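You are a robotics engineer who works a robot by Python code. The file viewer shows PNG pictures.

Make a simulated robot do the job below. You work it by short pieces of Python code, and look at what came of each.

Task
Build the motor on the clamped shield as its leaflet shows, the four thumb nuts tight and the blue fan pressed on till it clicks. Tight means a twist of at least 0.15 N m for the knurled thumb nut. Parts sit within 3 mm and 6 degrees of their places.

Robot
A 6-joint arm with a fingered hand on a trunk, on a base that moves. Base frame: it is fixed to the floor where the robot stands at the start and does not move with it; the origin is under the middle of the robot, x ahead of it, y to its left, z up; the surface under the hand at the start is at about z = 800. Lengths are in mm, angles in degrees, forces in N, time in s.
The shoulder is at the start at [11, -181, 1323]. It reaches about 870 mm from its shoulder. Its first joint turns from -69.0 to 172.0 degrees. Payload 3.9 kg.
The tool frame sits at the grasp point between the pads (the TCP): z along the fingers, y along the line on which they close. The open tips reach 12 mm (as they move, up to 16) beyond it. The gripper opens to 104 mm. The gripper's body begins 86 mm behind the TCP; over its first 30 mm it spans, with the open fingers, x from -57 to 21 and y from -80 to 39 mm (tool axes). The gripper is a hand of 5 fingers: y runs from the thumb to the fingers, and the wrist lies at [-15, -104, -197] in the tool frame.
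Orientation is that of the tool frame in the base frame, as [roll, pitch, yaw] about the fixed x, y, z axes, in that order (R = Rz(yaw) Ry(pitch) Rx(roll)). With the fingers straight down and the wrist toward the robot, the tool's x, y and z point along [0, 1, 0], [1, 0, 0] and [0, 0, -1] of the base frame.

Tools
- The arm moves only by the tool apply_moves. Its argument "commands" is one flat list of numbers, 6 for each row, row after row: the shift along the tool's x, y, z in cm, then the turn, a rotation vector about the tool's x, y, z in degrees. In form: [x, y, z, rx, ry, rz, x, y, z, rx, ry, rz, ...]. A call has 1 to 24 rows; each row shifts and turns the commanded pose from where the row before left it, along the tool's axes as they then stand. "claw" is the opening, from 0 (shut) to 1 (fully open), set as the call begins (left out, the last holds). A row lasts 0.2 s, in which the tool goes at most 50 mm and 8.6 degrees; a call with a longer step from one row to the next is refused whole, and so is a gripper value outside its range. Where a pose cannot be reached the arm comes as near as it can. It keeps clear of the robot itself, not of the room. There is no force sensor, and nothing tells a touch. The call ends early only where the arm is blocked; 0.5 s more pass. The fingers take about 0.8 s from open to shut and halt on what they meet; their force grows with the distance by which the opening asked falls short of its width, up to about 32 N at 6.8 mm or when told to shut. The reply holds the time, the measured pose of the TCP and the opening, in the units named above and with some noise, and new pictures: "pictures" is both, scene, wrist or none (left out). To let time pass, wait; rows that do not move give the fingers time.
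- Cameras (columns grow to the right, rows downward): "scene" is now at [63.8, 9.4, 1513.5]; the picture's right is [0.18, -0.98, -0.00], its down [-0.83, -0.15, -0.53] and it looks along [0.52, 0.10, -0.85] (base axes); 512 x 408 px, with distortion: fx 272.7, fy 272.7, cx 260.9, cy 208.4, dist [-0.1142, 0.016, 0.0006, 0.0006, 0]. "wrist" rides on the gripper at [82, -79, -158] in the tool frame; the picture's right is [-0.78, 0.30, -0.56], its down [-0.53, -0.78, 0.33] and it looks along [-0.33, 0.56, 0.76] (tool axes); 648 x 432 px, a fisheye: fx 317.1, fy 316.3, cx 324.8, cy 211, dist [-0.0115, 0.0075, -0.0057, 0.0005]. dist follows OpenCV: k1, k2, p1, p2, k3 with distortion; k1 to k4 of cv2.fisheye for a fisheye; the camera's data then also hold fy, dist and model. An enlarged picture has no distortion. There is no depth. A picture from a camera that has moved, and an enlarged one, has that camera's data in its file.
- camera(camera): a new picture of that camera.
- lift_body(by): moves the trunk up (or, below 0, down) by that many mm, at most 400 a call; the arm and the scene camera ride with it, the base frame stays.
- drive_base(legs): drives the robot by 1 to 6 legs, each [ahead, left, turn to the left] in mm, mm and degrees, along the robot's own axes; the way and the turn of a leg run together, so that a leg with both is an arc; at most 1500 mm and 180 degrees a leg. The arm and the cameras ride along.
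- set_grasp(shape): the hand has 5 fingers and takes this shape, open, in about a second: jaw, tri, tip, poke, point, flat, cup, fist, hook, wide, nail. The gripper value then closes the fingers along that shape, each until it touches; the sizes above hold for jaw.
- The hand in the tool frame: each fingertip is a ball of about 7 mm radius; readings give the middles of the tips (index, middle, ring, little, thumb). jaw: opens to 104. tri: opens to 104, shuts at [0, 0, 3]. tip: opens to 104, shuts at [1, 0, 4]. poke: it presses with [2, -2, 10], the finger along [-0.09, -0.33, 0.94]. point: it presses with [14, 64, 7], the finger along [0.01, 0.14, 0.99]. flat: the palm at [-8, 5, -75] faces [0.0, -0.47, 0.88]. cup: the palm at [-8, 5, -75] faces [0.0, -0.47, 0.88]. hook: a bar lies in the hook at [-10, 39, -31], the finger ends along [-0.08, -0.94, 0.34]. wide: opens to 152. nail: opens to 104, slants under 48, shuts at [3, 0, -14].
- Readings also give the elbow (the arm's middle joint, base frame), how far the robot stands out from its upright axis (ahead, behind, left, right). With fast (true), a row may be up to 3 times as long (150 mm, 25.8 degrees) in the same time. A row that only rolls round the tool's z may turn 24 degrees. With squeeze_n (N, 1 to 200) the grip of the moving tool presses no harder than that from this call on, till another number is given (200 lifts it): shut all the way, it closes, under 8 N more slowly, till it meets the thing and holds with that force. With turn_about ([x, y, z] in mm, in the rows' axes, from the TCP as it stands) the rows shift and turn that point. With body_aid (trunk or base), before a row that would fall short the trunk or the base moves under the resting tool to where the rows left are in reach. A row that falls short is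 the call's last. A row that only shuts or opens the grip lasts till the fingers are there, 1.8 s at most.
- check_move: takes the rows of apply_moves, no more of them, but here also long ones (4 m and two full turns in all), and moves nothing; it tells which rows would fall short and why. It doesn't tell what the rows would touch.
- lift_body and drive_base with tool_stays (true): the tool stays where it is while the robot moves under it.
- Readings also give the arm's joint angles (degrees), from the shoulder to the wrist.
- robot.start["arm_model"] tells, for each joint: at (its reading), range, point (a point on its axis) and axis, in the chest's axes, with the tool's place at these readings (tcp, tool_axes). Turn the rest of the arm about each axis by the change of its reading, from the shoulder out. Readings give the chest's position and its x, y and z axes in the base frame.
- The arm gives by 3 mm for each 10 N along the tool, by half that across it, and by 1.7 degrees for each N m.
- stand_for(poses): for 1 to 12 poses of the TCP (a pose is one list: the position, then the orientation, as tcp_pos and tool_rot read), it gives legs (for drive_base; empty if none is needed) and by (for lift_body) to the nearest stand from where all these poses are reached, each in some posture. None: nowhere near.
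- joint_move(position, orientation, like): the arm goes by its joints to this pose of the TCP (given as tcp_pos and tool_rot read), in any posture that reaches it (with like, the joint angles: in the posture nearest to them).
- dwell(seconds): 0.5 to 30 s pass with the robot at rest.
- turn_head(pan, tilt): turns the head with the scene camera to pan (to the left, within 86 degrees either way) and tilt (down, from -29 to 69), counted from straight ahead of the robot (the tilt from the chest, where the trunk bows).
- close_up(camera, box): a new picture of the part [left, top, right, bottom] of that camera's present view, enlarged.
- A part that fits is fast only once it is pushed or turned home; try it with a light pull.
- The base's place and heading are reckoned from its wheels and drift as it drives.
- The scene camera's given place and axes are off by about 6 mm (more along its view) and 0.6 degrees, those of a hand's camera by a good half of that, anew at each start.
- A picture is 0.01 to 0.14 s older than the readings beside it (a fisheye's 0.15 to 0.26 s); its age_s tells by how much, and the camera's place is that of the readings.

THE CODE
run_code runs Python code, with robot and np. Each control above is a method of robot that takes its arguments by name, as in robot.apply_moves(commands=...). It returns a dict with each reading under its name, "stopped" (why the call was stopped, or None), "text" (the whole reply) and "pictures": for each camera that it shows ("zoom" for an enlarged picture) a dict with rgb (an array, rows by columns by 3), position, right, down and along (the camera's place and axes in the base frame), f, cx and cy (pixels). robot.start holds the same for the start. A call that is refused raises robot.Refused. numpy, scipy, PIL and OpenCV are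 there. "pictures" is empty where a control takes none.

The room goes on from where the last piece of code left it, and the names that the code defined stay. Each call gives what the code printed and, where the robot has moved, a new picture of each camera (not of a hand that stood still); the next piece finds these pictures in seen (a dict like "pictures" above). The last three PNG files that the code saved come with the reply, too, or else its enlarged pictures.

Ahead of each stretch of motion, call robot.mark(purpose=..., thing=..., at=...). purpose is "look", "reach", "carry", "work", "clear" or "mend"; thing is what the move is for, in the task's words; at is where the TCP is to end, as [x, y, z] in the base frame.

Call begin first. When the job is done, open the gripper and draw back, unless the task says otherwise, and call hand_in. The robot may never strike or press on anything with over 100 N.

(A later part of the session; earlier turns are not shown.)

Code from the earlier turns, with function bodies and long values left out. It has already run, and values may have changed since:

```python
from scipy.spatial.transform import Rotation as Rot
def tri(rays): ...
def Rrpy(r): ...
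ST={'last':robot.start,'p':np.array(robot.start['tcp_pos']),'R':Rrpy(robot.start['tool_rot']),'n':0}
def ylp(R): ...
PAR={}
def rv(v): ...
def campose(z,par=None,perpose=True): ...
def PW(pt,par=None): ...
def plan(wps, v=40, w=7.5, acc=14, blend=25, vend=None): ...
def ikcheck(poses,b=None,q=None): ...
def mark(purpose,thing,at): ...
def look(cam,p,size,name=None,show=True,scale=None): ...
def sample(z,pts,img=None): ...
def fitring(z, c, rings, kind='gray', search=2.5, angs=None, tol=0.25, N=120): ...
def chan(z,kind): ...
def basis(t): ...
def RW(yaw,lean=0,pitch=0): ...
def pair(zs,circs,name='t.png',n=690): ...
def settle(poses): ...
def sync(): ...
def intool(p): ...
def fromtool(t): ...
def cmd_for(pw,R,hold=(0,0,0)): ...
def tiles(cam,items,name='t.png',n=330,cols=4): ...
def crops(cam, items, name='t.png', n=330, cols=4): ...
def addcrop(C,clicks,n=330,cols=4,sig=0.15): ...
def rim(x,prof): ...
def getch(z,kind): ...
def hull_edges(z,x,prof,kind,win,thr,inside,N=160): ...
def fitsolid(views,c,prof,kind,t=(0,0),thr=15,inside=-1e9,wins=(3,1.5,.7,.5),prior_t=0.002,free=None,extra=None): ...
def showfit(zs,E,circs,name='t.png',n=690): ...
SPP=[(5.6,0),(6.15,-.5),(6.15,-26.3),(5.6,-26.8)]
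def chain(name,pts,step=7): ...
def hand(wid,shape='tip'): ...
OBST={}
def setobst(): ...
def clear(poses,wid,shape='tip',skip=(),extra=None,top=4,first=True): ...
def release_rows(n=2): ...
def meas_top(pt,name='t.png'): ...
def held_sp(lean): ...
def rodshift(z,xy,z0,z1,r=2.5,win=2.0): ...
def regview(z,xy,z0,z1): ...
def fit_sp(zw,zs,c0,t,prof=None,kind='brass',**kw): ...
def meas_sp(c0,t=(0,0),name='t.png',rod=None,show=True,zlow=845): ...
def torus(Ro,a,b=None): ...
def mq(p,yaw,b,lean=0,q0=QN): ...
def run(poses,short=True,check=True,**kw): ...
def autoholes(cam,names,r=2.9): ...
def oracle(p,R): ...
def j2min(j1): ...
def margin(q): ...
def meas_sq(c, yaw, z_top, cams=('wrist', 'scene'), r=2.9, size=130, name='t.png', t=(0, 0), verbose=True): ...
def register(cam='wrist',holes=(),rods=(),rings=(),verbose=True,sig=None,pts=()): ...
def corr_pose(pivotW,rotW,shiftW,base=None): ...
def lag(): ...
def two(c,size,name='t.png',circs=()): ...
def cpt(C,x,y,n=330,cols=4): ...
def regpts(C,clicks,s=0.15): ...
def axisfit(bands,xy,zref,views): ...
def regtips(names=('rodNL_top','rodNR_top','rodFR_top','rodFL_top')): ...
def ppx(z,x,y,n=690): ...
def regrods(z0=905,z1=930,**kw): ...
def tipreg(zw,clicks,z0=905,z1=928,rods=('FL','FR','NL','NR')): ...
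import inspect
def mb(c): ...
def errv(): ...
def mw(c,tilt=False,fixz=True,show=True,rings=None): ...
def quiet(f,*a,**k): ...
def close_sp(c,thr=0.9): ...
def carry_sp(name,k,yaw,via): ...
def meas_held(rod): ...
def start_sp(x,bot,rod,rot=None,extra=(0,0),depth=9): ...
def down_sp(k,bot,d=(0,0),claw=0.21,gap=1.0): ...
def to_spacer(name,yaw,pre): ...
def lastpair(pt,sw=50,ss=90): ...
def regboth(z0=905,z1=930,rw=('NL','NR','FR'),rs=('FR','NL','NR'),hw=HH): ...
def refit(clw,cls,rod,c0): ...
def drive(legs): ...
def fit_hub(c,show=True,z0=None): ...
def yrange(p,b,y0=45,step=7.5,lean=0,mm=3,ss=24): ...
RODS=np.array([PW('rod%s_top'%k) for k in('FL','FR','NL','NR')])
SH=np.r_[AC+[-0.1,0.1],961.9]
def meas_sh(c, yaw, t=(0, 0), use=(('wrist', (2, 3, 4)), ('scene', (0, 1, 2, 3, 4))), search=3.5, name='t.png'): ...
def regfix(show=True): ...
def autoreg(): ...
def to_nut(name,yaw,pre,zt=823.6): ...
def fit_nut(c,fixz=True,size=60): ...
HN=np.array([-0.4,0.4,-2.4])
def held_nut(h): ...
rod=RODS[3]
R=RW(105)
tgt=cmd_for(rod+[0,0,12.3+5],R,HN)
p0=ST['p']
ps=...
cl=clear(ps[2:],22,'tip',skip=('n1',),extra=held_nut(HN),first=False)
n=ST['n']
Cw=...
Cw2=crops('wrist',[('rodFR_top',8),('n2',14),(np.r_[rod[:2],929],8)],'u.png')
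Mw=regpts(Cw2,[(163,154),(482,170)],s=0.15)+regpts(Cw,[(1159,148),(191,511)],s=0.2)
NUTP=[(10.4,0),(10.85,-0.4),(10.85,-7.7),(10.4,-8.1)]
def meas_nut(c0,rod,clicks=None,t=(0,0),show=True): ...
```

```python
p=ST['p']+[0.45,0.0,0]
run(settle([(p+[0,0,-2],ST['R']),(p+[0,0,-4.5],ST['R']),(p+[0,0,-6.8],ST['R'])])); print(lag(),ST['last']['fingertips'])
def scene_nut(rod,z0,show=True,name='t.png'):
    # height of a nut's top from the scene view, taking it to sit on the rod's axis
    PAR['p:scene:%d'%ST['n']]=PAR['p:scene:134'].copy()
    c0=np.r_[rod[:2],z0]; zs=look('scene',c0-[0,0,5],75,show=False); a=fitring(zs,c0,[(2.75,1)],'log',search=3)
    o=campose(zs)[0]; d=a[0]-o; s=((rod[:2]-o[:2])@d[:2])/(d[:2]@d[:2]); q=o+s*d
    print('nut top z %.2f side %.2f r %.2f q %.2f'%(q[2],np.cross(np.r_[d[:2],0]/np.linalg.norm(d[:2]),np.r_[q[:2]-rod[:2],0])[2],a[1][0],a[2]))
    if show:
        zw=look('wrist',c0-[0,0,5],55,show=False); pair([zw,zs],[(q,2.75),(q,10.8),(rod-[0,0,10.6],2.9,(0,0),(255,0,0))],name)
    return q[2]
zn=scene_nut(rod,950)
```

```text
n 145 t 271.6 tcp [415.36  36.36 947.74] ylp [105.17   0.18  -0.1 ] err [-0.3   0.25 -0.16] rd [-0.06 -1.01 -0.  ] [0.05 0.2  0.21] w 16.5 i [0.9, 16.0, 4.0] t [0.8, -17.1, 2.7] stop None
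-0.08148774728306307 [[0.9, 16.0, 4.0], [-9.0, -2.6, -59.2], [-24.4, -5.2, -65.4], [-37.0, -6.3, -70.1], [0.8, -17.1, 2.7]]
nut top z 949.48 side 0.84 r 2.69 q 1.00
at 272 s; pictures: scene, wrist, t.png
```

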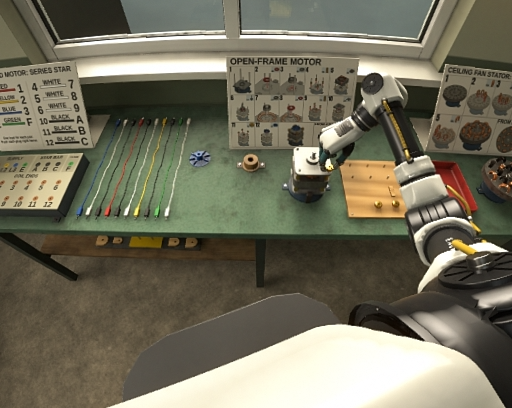

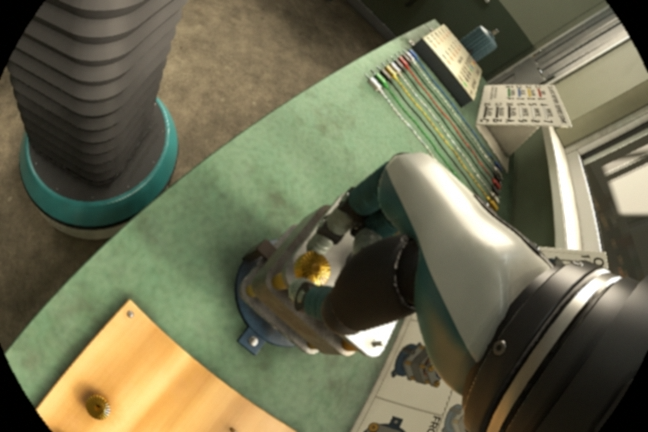

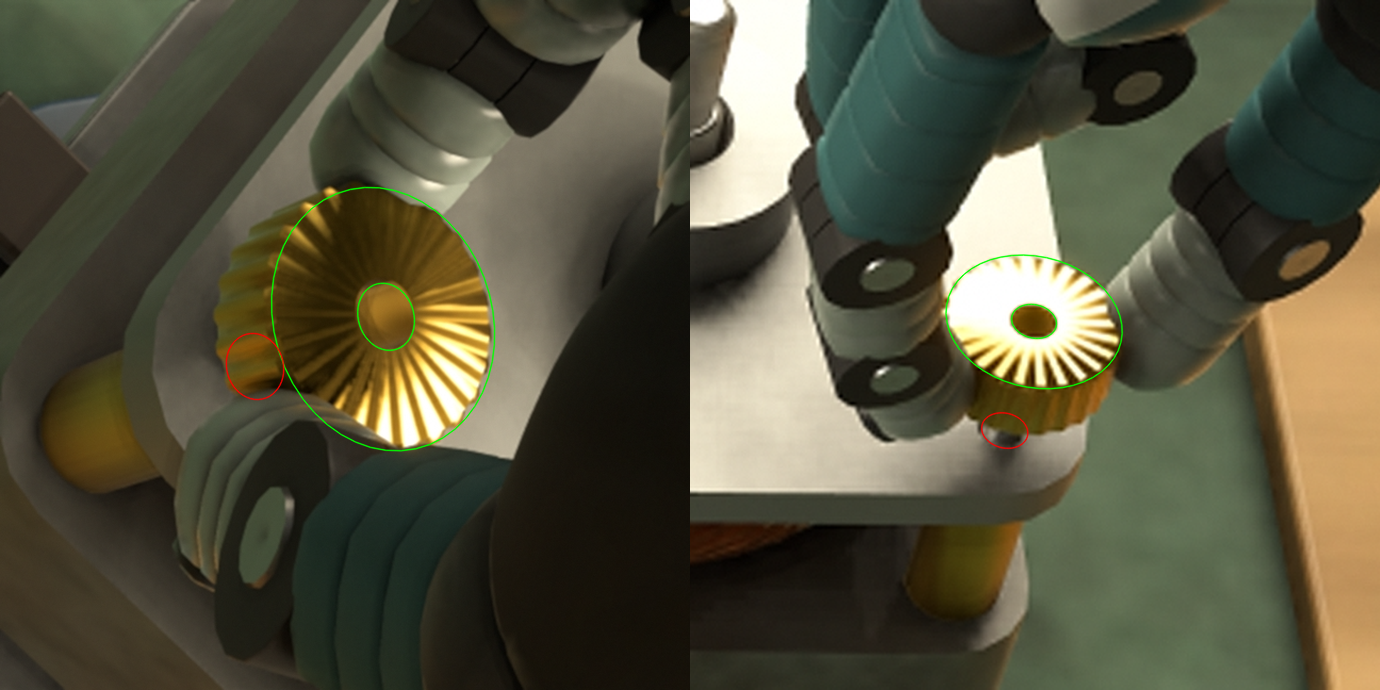

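```python
p=ST['p']+[-0.1,-0.6,0]
run(settle([(p+[0,0,-1.5],ST['R']),(p+[0,0,-3.2],ST['R'])])); print(lag(),ST['last']['fingertips'])
zn=scene_nut(rod,947.5)
```

```text
n 146 t 272.9 tcp [414.93  34.93 943.3 ] ylp [105.07   0.07  -0.09] err [-0.64 -0.57 -1.4 ] rd [-1.16  0.19 -1.2 ] [0.07 0.09 0.11] w 16.3 i [0.0, 16.4, 4.0] t [-0.6, -16.1, 2.2] stop None
-1.3041749277621193 [[0.0, 16.4, 4.0], [-9.0, -2.6, -59.2], [-24.4, -5.2, -65.4], [-37.0, -6.3, -70.1], [-0.6, -16.1, 2.2]]
nut top z 945.10 side 0.18 r 2.70 q 1.00
at 273 s; pictures: scene, wrist, t.png
```

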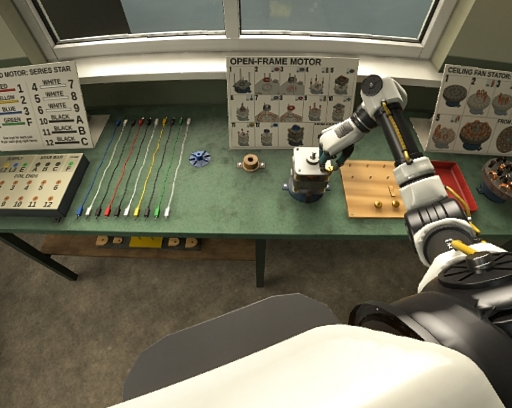

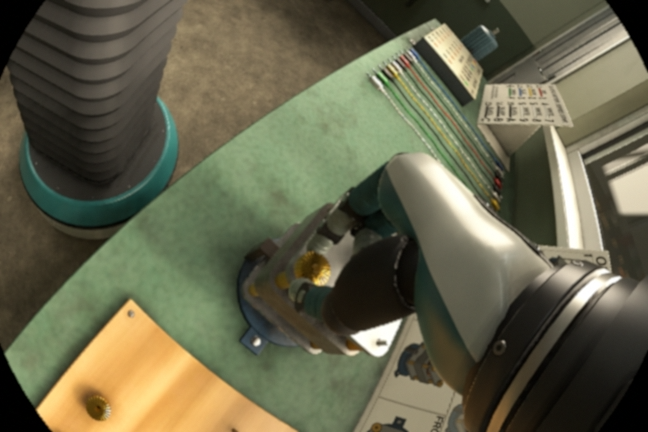

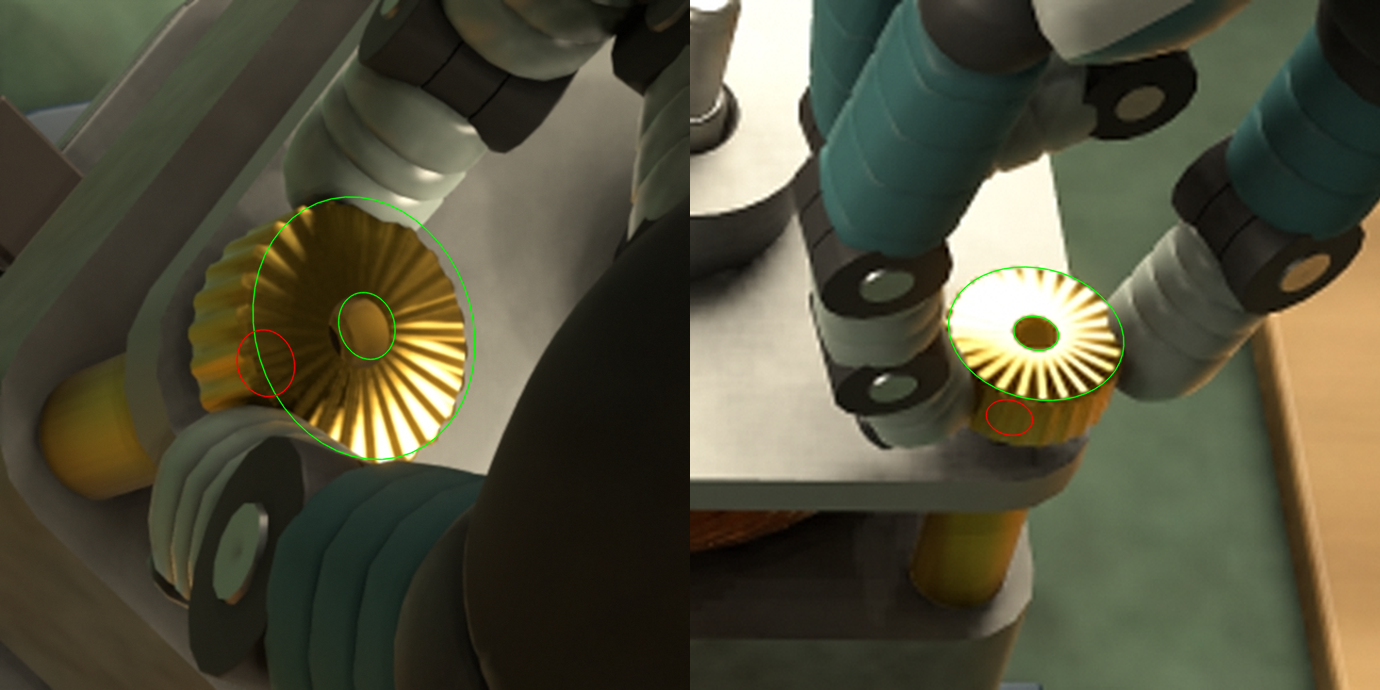

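```python
p=ST['p']+[0.3,0,0]
run(settle([(p+[0,0,-1.5],ST['R']),(p+[0,0,-3.0],ST['R'])])); print(lag(),ST['last']['fingertips'])
zn=scene_nut(rod,943.5)
```

```text
n 147 t 274.1 tcp [415.81  36.16 941.53] ylp [105.06   0.12  -0.09] err [-0.05  0.65 -0.18] rd [-0.46 -1.71  0.3 ] [0.06 0.13 0.1 ] w 19.4 i [1.1, 15.1, 3.9] t [0.6, -16.0, 3.2] stop None
0.059668951185926744 [[1.1, 15.1, 3.9], [-7.4, -3.0, -57.7], [-24.8, -5.1, -63.8], [-36.4, -5.9, -69.7], [0.6, -16.0, 3.2]]
nut top z 944.99 side 0.13 r 2.73 q 1.00
at 274 s; pictures: scene, wrist, t.png
```

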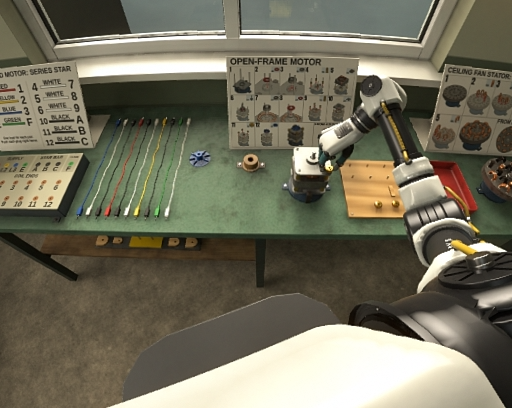

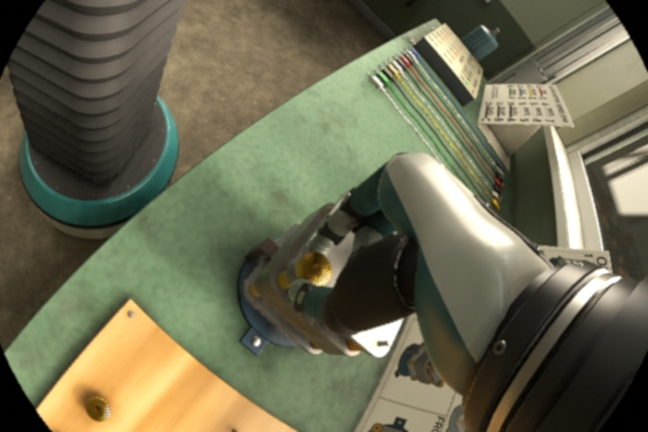

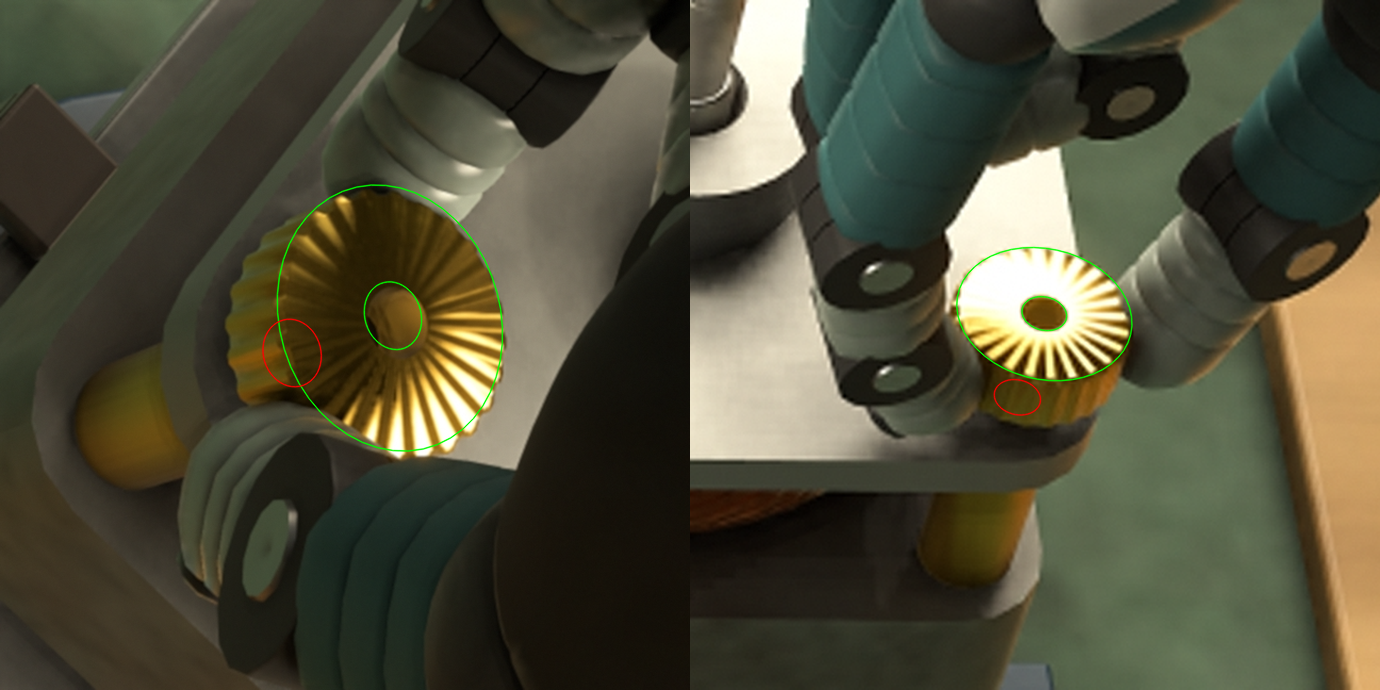

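```python
def stroke(dyaw,step=20,dz=0,p=None,ends=8):
    # roll about the vertical; the first and last rows are short, so they may also carry a small shift
    sg=np.sign(dyaw); T=abs(dyaw); p0=ST['p'].copy(); p1=(p0+[0,0,dz]) if p is None else np.asarray(p,float)
    if T<=2*ends: a=[T/2,T/2]
    else:
        m=int(np.ceil((T-2*ends)/step)); a=[ends]+[(T-2*ends)/m]*m+[ends]
    out=[];c=0; pm_=p0+0.6*(p1-p0)
    for i,s in enumerate(a):
        c+=s; out.append((p1 if i==len(a)-1 else pm_,ST['R']@rv([0,0,-sg*c])))
    return out
mark('work','knurled thumb nut',ST['p'])
ps=stroke(-172,step=16,dz=0.8); print(ikcheck(ps),len(ps),ylp(ps[-1][1])); cl=clear(ps,22,'tip',skip=('rodNR','topplate'))
run(ps+[ps[-1]],short=False); print(lag())
zn=scene_nut(rod,944.6)
```

```text
{'margin': np.float64(8.8), 'sing': 62, 'err': np.float64(0.0), 'dq': np.float64(20.2), 'q': array([  19.,    9.,    0.,   93.,  -30., -106.,   77.])} 12 [-67.04   0.     0.  ]
clear [('hub', (6.7, 'index', 0.33)), ('shaft', (8.9, 'index', 0.33)), ('stack', (34.1, 'index', 0.58)), ('rodFR', (40.8, 'index', 0.5))]
n 148 t 276.9 tcp [415.27  36.62 942.64] ylp [-67.41   0.18   0.12] err [-0.59  1.11  0.13] rd [ 0.34  0.99 -0.8 ] [ 0.18 -0.12 -0.37] w 17.7 i [1.1, 15.1, 3.9] t [0.6, -16.0, 3.2] stop None
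   q [18.9, 7.2, 0.0, 92.9, -31.6, -106.5, 76.4] tips [[-7.1, -1.6, -59.0], [-24.8, -5.2, -65.5], [-37.5, -6.1, -70.1]] base [-137.2, 230.2, 21.7] chest [-159.7, 212.1, 1322.6]
-0.3344860653314754
nut top z 944.63 side 0.05 r 2.69 q 1.00
at 277 s; pictures: scene, wrist, t.png
```

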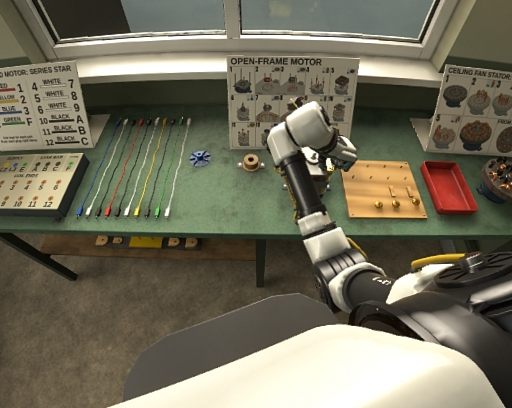

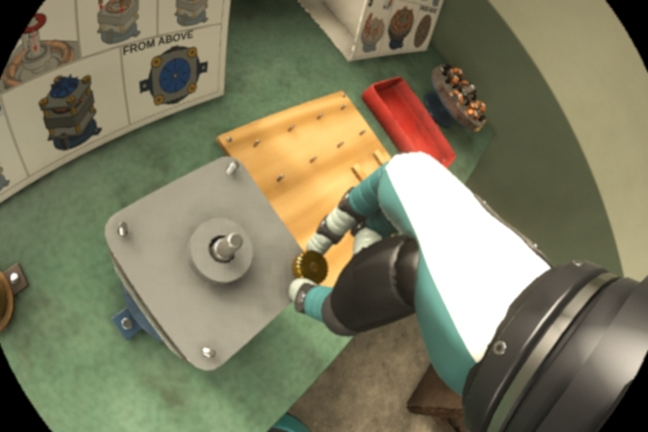

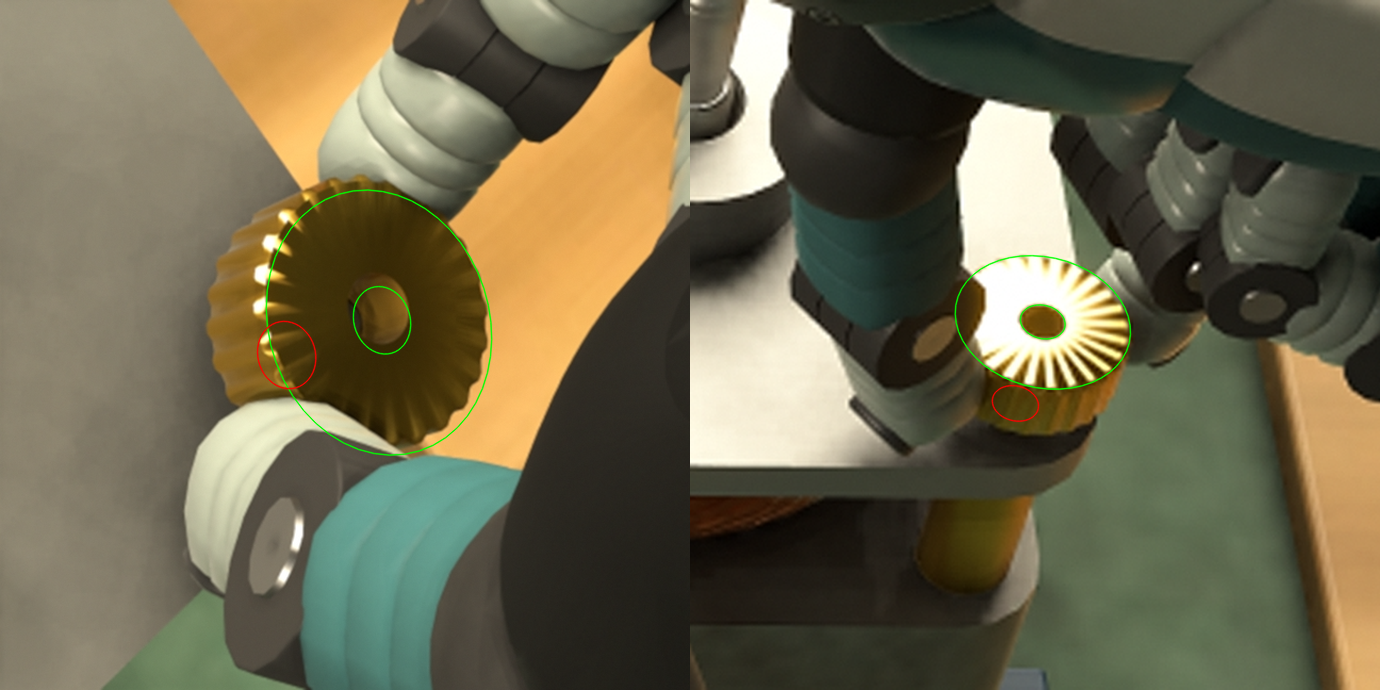

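```python
def yawc(): return ylp(ST['R'])[0]
def roll(y1,step=20,p=None,lead=(1.5,),ends=8):
    d=y1-yawc(); sg=np.sign(d); T=abs(d); p0=ST['p'].copy(); p1=p0 if p is None else np.asarray(p,float)
    L=sum(lead); 
    if T-L<=2*ends: a=list(lead)+[(T-L)/2]*2
    else:
        m=int(np.ceil((T-L-2*ends)/step)); a=list(lead)+[ends]+[(T-L-2*ends)/m]*m+[ends]
    out=[];c=0
    for i,s in enumerate(a):
        c+=s; out.append((p0 if i<len(lead) else p1,ST['R']@rv([0,0,-sg*c])))
    return out
def back(y1,p=None,claw=0.275): return run(roll(y1,p=p),claw=claw)
def fwd(y1,sq=10,**k): return run(roll(y1,**k),claw=0,squeeze_n=sq)
pc=cmd_for(np.r_[rod[:2],938.9],ST['R'],[0,0,3.5]); print(pc-ST['p'])
clear(roll(110,p=pc),29,'tip',skip=('rodNR','topplate'))
back(110,p=pc); zn=scene_nut(rod,944.6,show=False)
fwd(-70); zn=scene_nut(rod,944.2)
```

```text
[-0.37  1.09  0.1 ]
clear [('hub', (4.1, 'index', 0.55)), ('shaft', (6.6, 'index', 0.55)), ('stack', (34.5, 'index', 0.82)), ('rodNL', (38.9, 'index', 0.73))]
n 149 t 279.6 tcp [414.9   36.44 942.41] ylp [109.95  -0.16  -0.24] err [-0.59 -0.16 -0.19] rd [-1.59 -0.5  -1.2 ] [ 0.28 -0.07 -0.05] w 26.3 i [0.1, 22.0, 4.8] t [0.7, -22.2, 3.2] stop None
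nut top z 944.67 side -0.11 r 2.71 q 1.00
n 150 t 282.4 tcp [418.32  36.53 942.59] ylp [-70.01   0.62  -0.36] err [ 2.83 -0.07 -0.01] rd [ 2.01 -1.    0.4 ] [-0.13 -0.7  -0.  ] w 15.3 i [0.1, 14.7, 3.9] t [2.2, -16.3, 2.7] stop None
nut top z 944.29 side 0.11 r 2.69 q 1.00
at 282 s; pictures: scene, wrist, t.png
```

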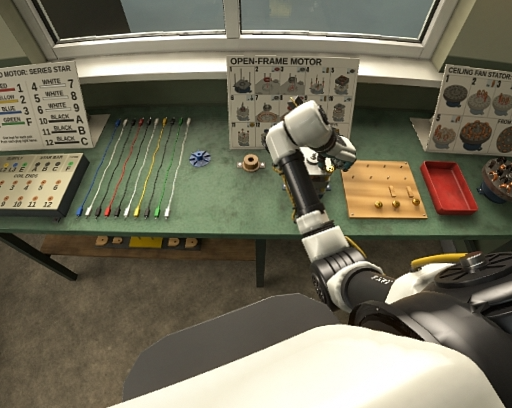

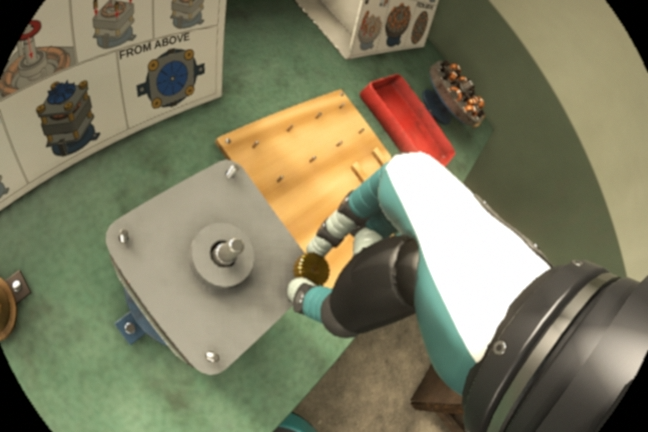

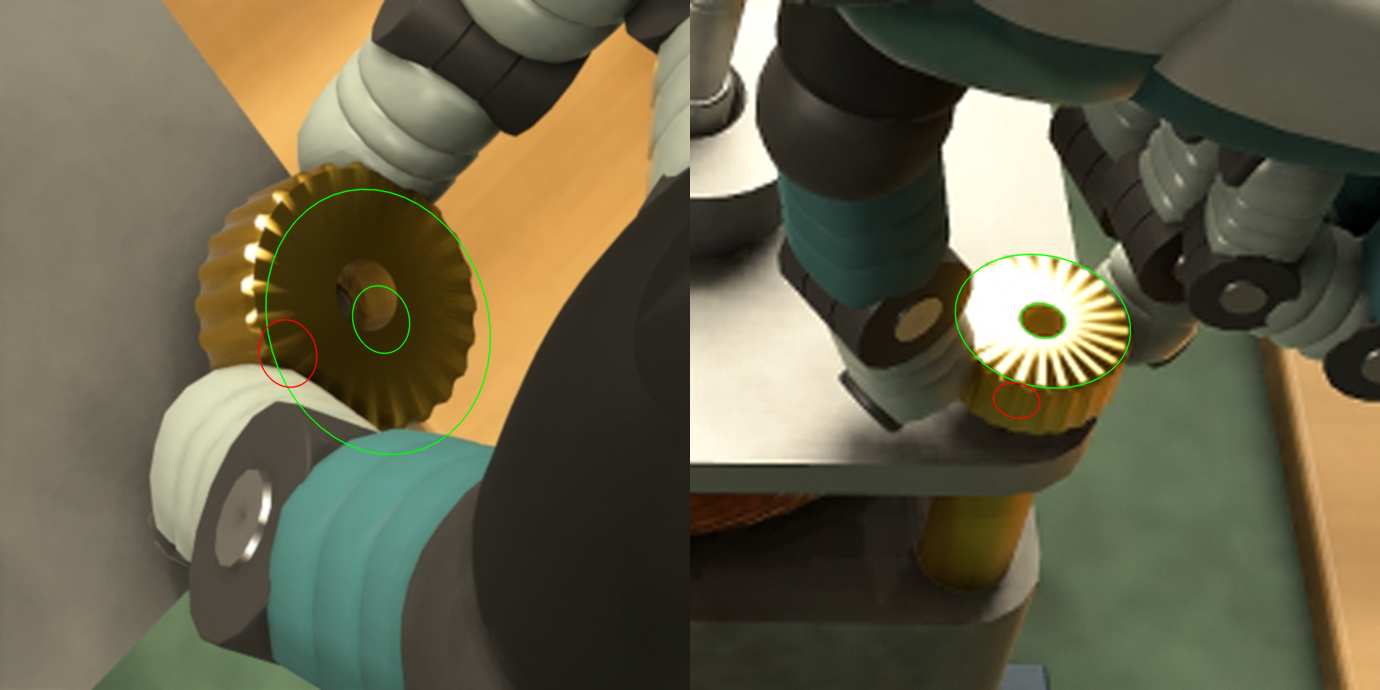

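```python
pc=pc+[0.6,0.1,0]
for i in range(6):
    back(110,p=pc); fwd(-70); z1=scene_nut(rod,zn-0.38,show=(i==5))
    dz=zn-z1; zn=z1
    if dz<0.2 or zn<941.7: scene_nut(rod,zn); break
```

```text
n 151 t 285.3 tcp [415.33  36.61 941.79] ylp [109.92   0.21  -0.52] err [-0.76 -0.08 -0.81] rd [-0.89  0.2  -0.2 ] [ 0.42  0.37 -0.08] w 30.3 i [0.1, 22.7, 3.7] t [-0.6, -23.1, 2.9] stop None
n 152 t 288.1 tcp [416.4   37.53 941.85] ylp [-70.24   0.42  -0.14] err [ 0.31  0.84 -0.75] rd [ 1.01  1.1  -0.1 ] [ 0.01 -0.45 -0.24] w 19.1 i [1.1, 14.8, 4.1] t [2.0, -15.2, 1.9] stop None
nut top z 944.00 side 0.03 r 2.70 q 1.00
n 153 t 290.9 tcp [415.87  36.87 943.69] ylp [110.12   0.    -0.02] err [-0.23  0.18  1.09] rd [-0.59 -0.9   0.5 ] [0.02 0.01 0.12] w 25.8 i [-0.7, 20.9, 4.5] t [0.7, -21.9, 2.5] stop None
n 154 t 293.8 tcp [416.09  36.54 943.14] ylp [-69.95   0.19  -0.11] err [-0.01 -0.16  0.54] rd [0.71 0.   0.4 ] [-0.04 -0.22  0.05] w 14.5 i [0.4, 14.3, 4.8] t [1.3, -16.1, 2.6] stop None
nut top z 943.61 side 0.11 r 2.70 q 0.98
n 155 t 296.8 tcp [415.71  36.39 942.07] ylp [110.05  -0.11  -0.39] err [-0.38 -0.31 -0.53] rd [-1.19 -1.    0.1 ] [0.41 0.03 0.06] w 26.3 i [0.4, 21.5, 4.6] t [-0.7, -22.6, 2.7] stop None
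n 156 t 299.6 tcp [416.56  37.29 941.8 ] ylp [-70.24   0.21  -0.16] err [ 0.47  0.59 -0.8 ] rd [0.01 0.7  0.3 ] [-0.08 -0.25 -0.24] w 17.0 i [2.8, 16.1, 4.3] t [0.9, -15.8, 2.1] stop None
nut top z 943.15 side 0.06 r 2.71 q 1.00
n 157 t 302.5 tcp [416.69  38.34 942.94] ylp [110.1   -0.21  -0.48] err [0.6  1.64 0.34] rd [-1.59  0.7   0.5 ] [ 0.53 -0.03  0.1 ] w 30.4 i [-0.2, 20.9, 4.2] t [0.1, -22.1, 3.3] stop None
n 158 t 305.4 tcp [416.99  38.1  944.32] ylp [-70.47   0.32  -0.16] err [0.9  1.4  1.72] rd [1.31 0.3  1.1 ] [-0.04 -0.36 -0.46] w 17.2 i [-0.6, 16.3, 4.1] t [1.5, -15.5, 1.6] stop None
nut top z 942.92 side 0.05 r 2.72 q 0.88
n 159 t 308.4 tcp [416.5   37.77 941.59] ylp [110.08  -0.3   -0.43] err [ 0.4   1.07 -1.01] rd [-1.09  0.6  -0.9 ] [ 0.5  -0.14  0.08] w 28.0 i [-0.1, 20.7, 5.0] t [0.9, -22.2, 1.6] stop None
n 160 t 311.3 tcp [415.65  35.79 942.86] ylp [-70.02   0.04  -0.25] err [-0.44 -0.91  0.26] rd [-0.19 -2.1   1.6 ] [-0.22 -0.13 -0.01] w 15.7 i [0.8, 15.4, 3.8] t [0.8, -17.2, 3.4] stop None
nut top z 942.46 side 0.09 r 2.73 q 0.85
n 161 t 314.2 tcp [415.29  37.01 942.86] ylp [110.22   0.19  -0.19] err [-0.8   0.32  0.26] rd [-1.29  0.6  -0.1 ] [0.11 0.25 0.22] w 30.5 i [0.8, 21.7, 4.4] t [-0.4, -22.8, 3.4] stop None
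n 162 t 317.1 tcp [416.08  38.25 942.48] ylp [-70.31   0.31   0.04] err [-0.02  1.55 -0.12] rd [ 1.31  1.4  -0.2 ] [ 0.14 -0.28 -0.3 ] w 19.0 i [1.2, 15.8, 3.7] t [0.7, -14.8, 2.0] stop None
nut top z 942.08 side 0.11 r 2.75 q 0.81
at 317 s; pictures: scene, wrist, t.png
```

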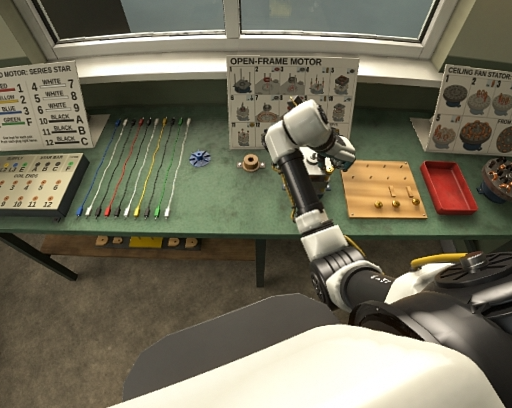

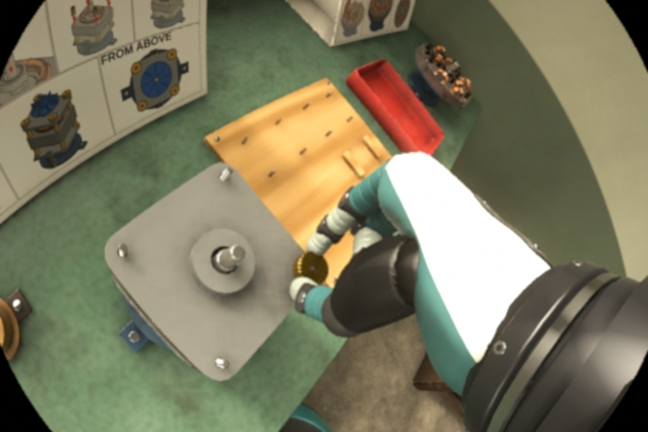

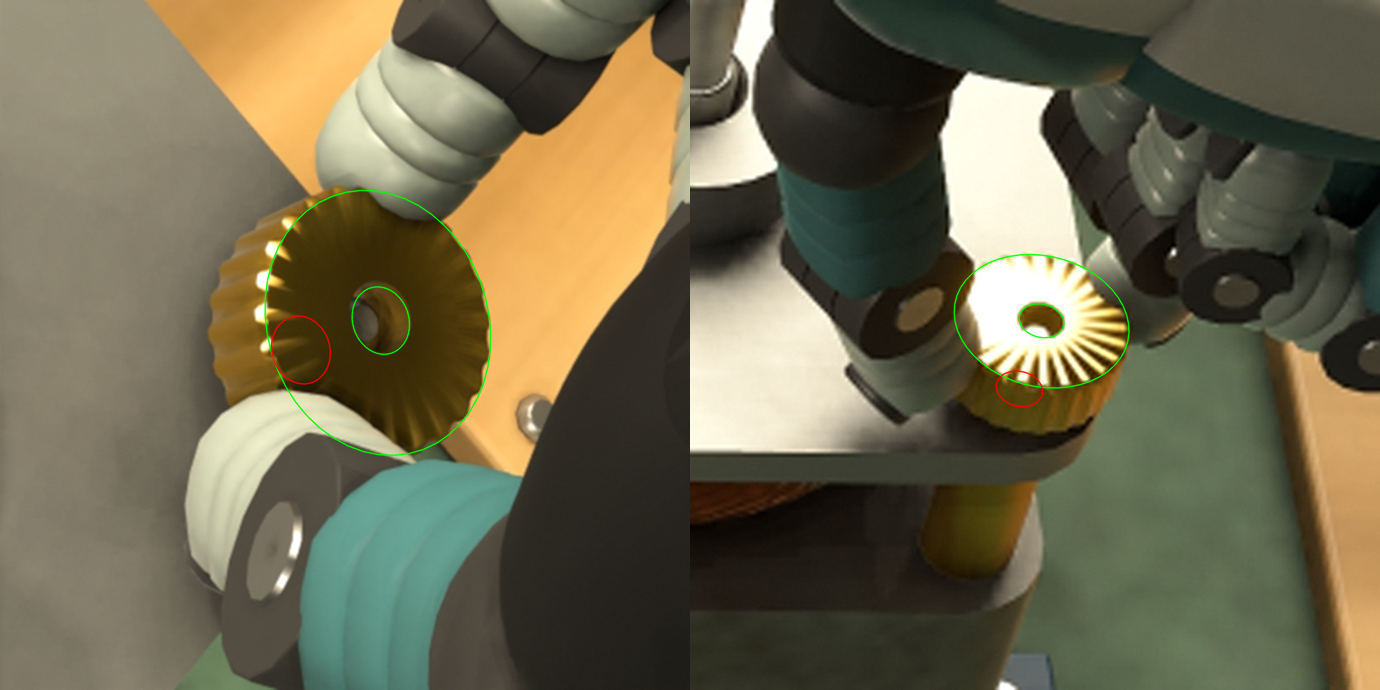

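```python
pc=pc+[0,-0.3,-1.1]
for i in range(2):
    back(110,p=pc); fwd(-70,sq=20); z1=scene_nut(rod,zn-0.38,show=(i==1))
    dz=zn-z1; zn=z1
    if dz<0.25: scene_nut(rod,zn); break
```

```text
n 163 t 320.1 tcp [415.28  35.54 942.06] ylp [109.97  -0.11  -0.02] err [-0.82 -0.85  0.56] rd [ 0.01 -1.2  -0.3 ] [ 0.06 -0.09 -0.03] w 28.8 i [-0.3, 21.9, 3.4] t [0.0, -22.3, 2.5] stop None
n 164 t 322.8 tcp [416.77  37.73 940.97] ylp [-70.09   0.25  -0.25] err [ 0.67  1.33 -0.53] rd [ 0.81 -0.2   0.  ] [-0.15 -0.32 -0.08] w 15.4 i [2.6, 15.0, 3.7] t [0.0, -15.1, 1.5] stop None
nut top z 941.82 side 0.09 r 2.73 q 0.80
n 165 t 325.9 tcp [415.5   36.89 940.33] ylp [110.15  -0.01  -0.24] err [-0.59  0.49 -1.17] rd [ 0.01  0.3  -0.2 ] [0.23 0.07 0.15] w 29.5 i [-0.5, 22.5, 4.5] t [0.6, -22.7, 3.0] stop None
n 166 t 328.8 tcp [424.4   35.43 938.87] ylp [-69.93   0.83  -0.19] err [ 8.31 -0.97 -2.63] rd [ 8.61 -0.4  -2.6 ] [ 0.11 -0.84  0.07] w 10.5 i [2.9, 3.4, 2.1] t [9.0, 4.1, -5.1] stop None
nut top z 941.63 side 0.10 r 2.76 q 0.79
nut top z 941.61 side 0.11 r 2.76 q 0.78
at 329 s; pictures: scene, wrist, t.png
```

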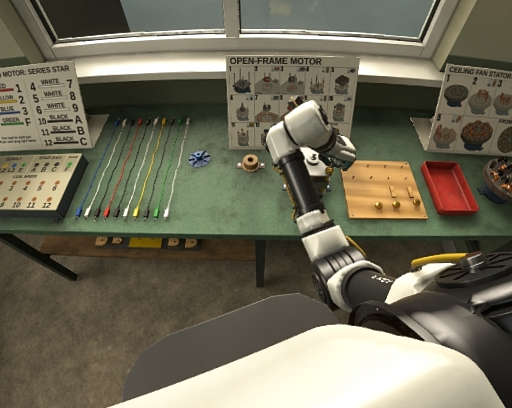

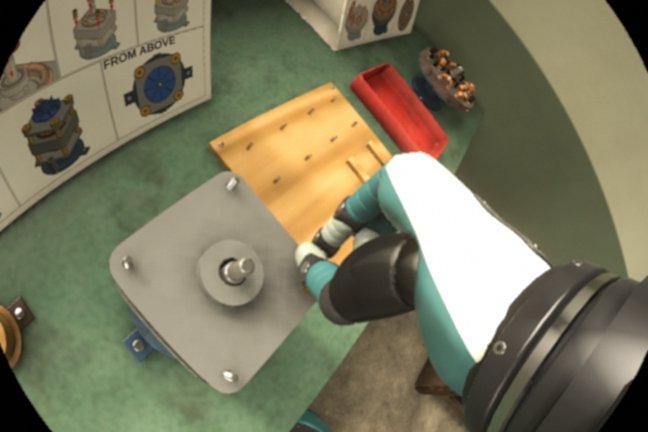

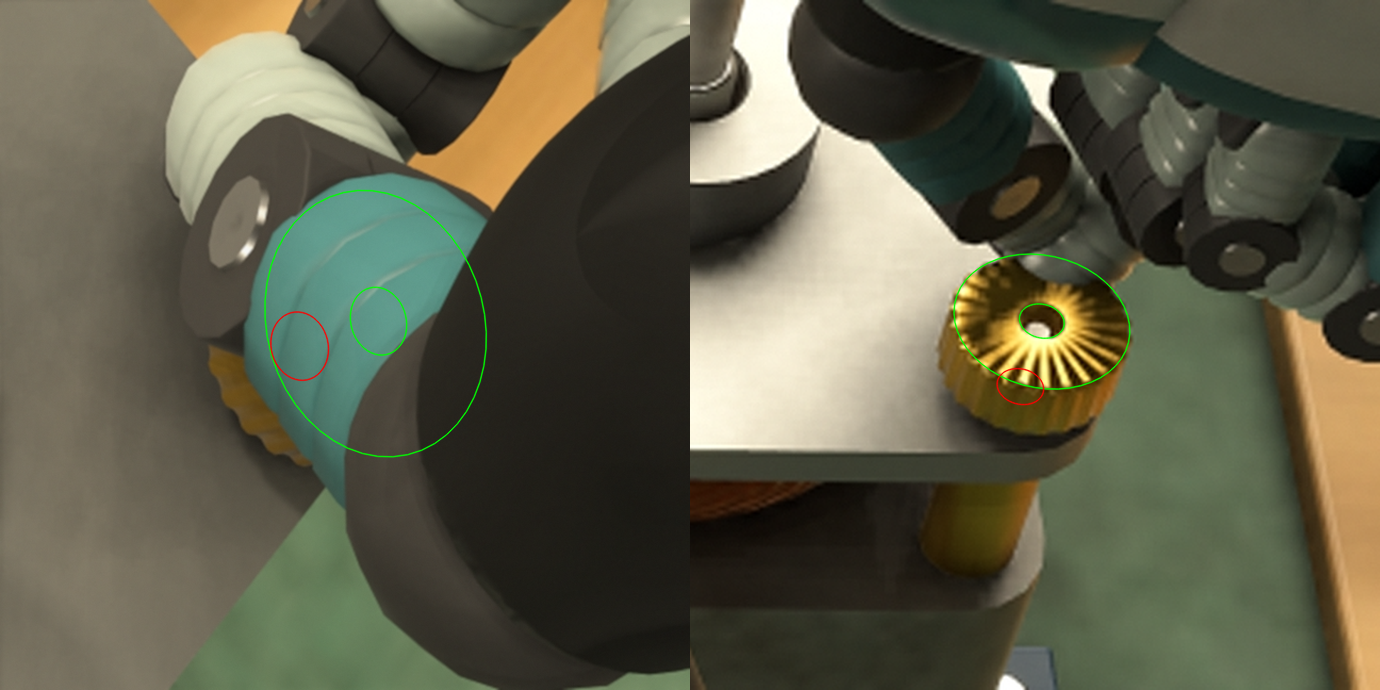

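```python
mark('mend','knurled thumb nut',pc)
run([(ST['p']+[5,0,1],ST['R']),(ST['p']+[5,0,1.5],ST['R']),(ST['p']+[5,0,1.5],ST['R'])],claw=0.30,check=False); print(ST['last']['robot x, y, heading'],ST['last']['chest position'])
zn=scene_nut(rod,941.6)
```

```text
n 167 t 330.0 tcp [420.66  37.01 941.18] ylp [-70.02  -0.26  -0.02] err [-0.43  0.61 -1.82] rd [ 0.61  0.1  -0.8 ] [-0.1   0.23 -0.02] w 33.6 i [-0.2, 22.6, 4.3] t [-2.8, -25.9, 2.3] stop None
[-137.4, 230.2, 21.7] [-160.1, 210.6, 1322.3]
nut top z 941.99 side 0.18 r 2.74 q 0.79
at 330 s; pictures: scene, wrist, t.png
```

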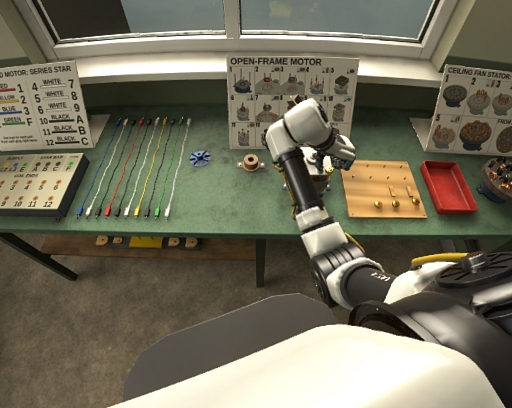

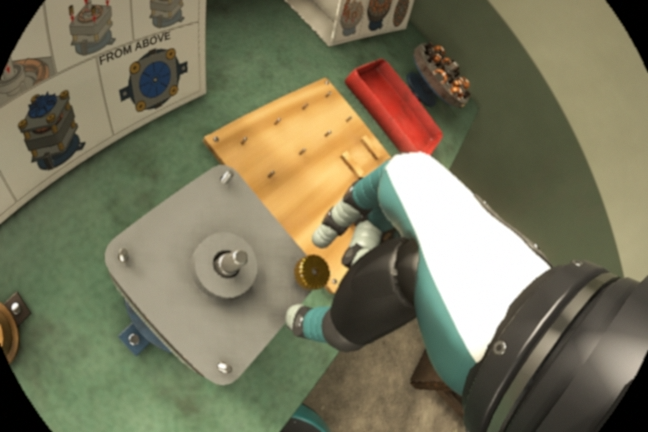

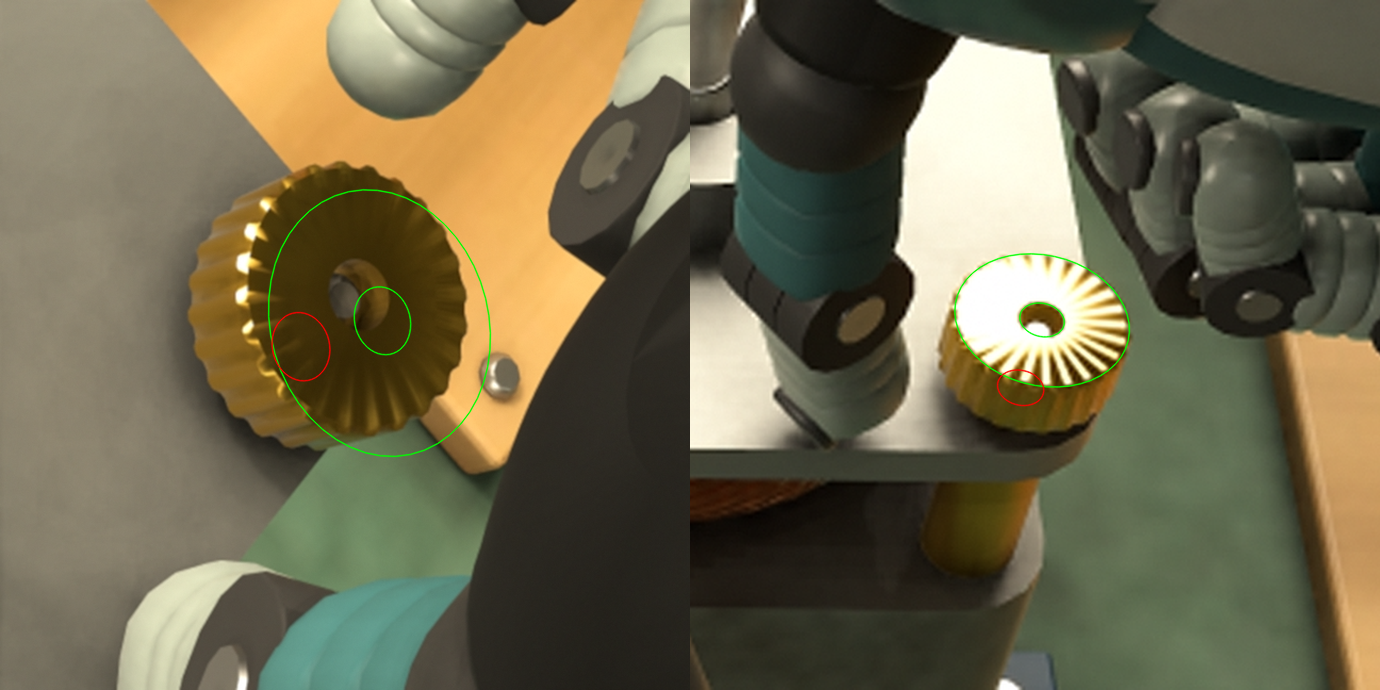

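```python
FANR=[(5.0,1)]
def scene_ref():
    n=ST['n']; PAR['p:scene:%d'%n]=PAR['p:scene:134'].copy(); f=PW('fan'); z=look('scene',f,80,show=False)
    a=fitring(z,f,[(11.0,-1)],'gray',search=1.5) if False else fitring(z,f,FANR,'log',search=1.5); return a
def knurl(rod,zt,cam='scene'):
    c0=np.r_[rod[:2],zt]; z=look(cam,c0,75 if cam=='scene' else 45,show=False); c=fitring(z,c0,[(2.75,1)],'log',search=2)[0]
    th=np.radians(np.arange(0,360,0.5)); img=chan(z,'gray'); out=[]
    v=np.mean([sample(z,c+np.stack([np.cos(th),np.sin(th),0*th],-1)*r,img) for r in np.arange(6.5,9.6,0.3)],0)
    v=v-np.convolve(np.r_[v[-15:],v,v[:14]],np.ones(30)/30,'valid')
    F=np.fft.rfft(v); k=int(np.argmax(np.abs(F[15:40])))+15
    return k,round(float(np.degrees(-np.angle(F[24]))/24),2),round(float(np.abs(F[24])/720),1),v
def yawerr(): return 0.5*(np.degrees(Rot.from_matrix(ST['Rm']@ST['R'].T).as_rotvec())[2]+np.degrees(Rot.from_matrix(Rrpy(ST['last']['tool_rot'])@ST['R'].T).as_rotvec())[2])
mark('work','knurled thumb nut',pc)
pc=pc+[-0.2,0,0.2]
run(settle(roll(-30,p=pc,lead=(),step=14)),claw=0.28)
print(scene_ref(),PW('fan')); zn=scene_nut(rod,941.8); k0=knurl(rod,941.8); print(k0[:3],yawerr())
```

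```text
n 168 t 331.8 tcp [413.71  36.95 942.01] ylp [-29.88  -0.15   0.22] err [-2.18  0.55  0.31] rd [-1.19 -0.1   1.8 ] [-0.02  0.27  0.12] w 29.3 i [0.1, 21.4, 4.4] t [-0.2, -22.2, 2.9] stop None
(array([574.26, 433.42, 825.05]), array([4.68]), 0.8333333333333334) [574.92 433.4  825.05]
nut top z 943.35 side 0.30 r 2.78 q 0.42
Traceback (most recent call last):
  File "code189", line 17, in <module>
    print(scene_ref(),PW('fan')); zn=scene_nut(rod,941.8); k0=knurl(rod,941.8); print(k0[:3],yawerr())
                                                              ~~~~~^^^^^^^^^^^
  File "code189", line 10, in knurl
    v=v-np.convolve(np.r_[v[-15:],v,v[:14]],np.ones(30)/30,'valid')
        ~~~~~~~~~~~^^^^^^^^^^^^^^^^^^^^^^^^^^^^^^^^^^^^^^^^^^^^^^^^
ValueError: object too deep for desired array
at 332 s; pictures: scene, wrist, t.png
```

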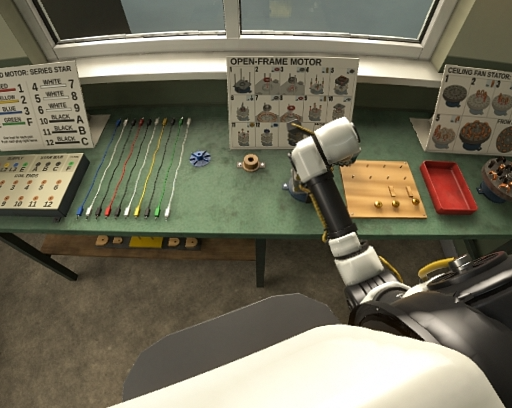

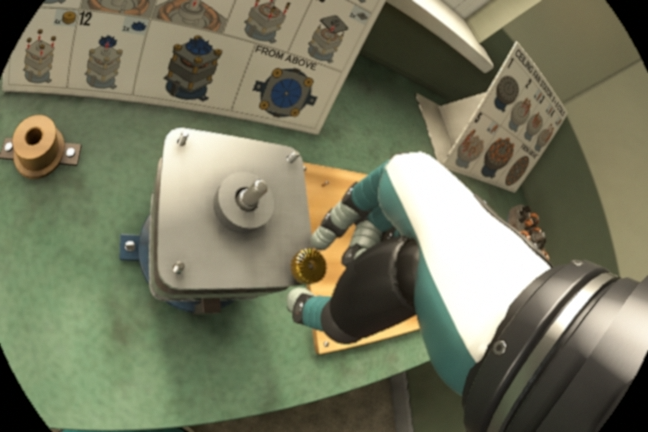

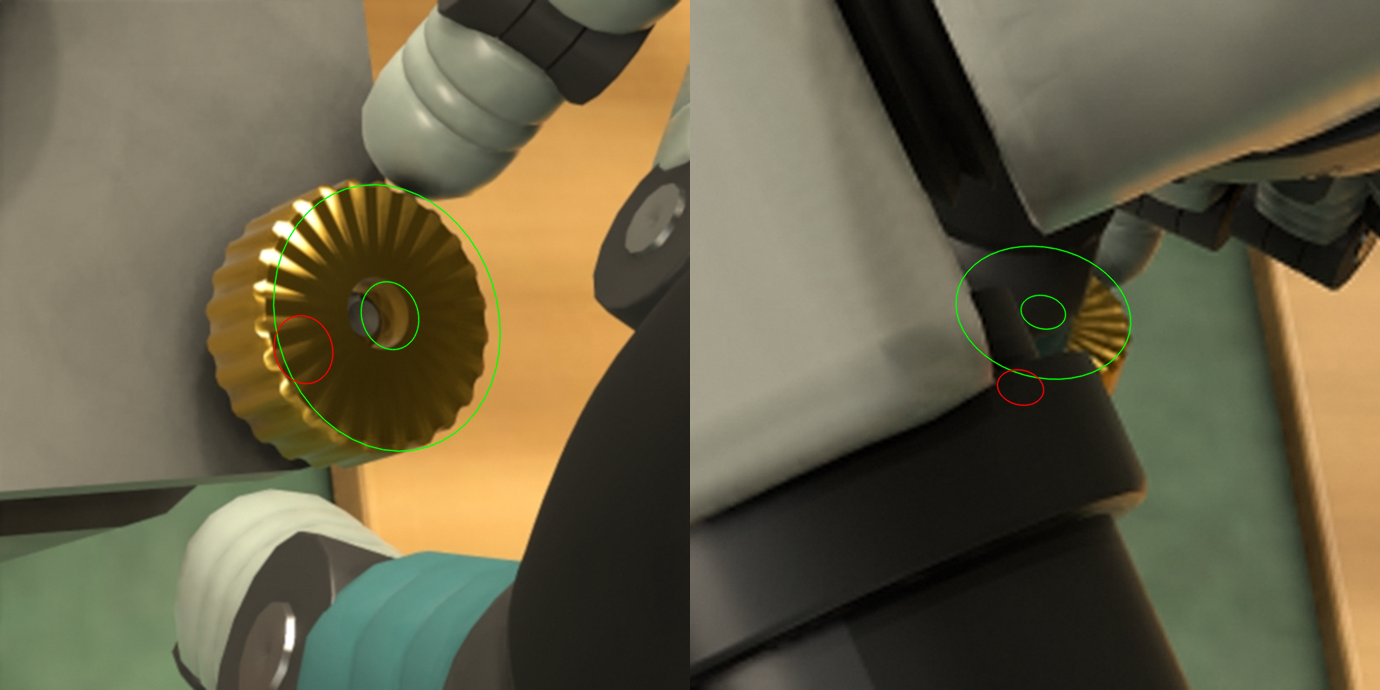

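```python
def knurl(rod,zt,cam='wrist'):
    c0=np.r_[rod[:2],zt]; z=look(cam,c0,75 if cam=='scene' else 45,show=False); a=fitring(z,c0,[(2.75,1)],'log',search=3); c=a[0]
    th=np.radians(np.arange(0,360,0.5)); img=chan(z,'gray')
    v=np.mean([np.ravel(sample(z,c+np.stack([np.cos(th),np.sin(th),0*th],-1)*r,img)) for r in np.arange(6.5,9.6,0.3)],0)
    v=v-np.convolve(np.r_[v[-15:],v,v[:14]],np.ones(30)/30,'valid')
    F=np.fft.rfft(v); k=int(np.argmax(np.abs(F[15:40])))+15
    print('knurl k',k,'phase %.2f amp %.1f'%(np.degrees(-np.angle(F[24]))/24,np.abs(F[24])/720),'hole q %.2f'%a[2],'tool',intool(c),'yawerr %.3f'%yawerr())
    return z,c,v
k0=knurl(rod,941.7)
```

```text
knurl k 24 phase -0.62 amp 7.7 hole q 0.47 tool [1.65 1.63 0.3 ] yawerr 0.113
at 332 s; pictures: 1701_zoom.png
```

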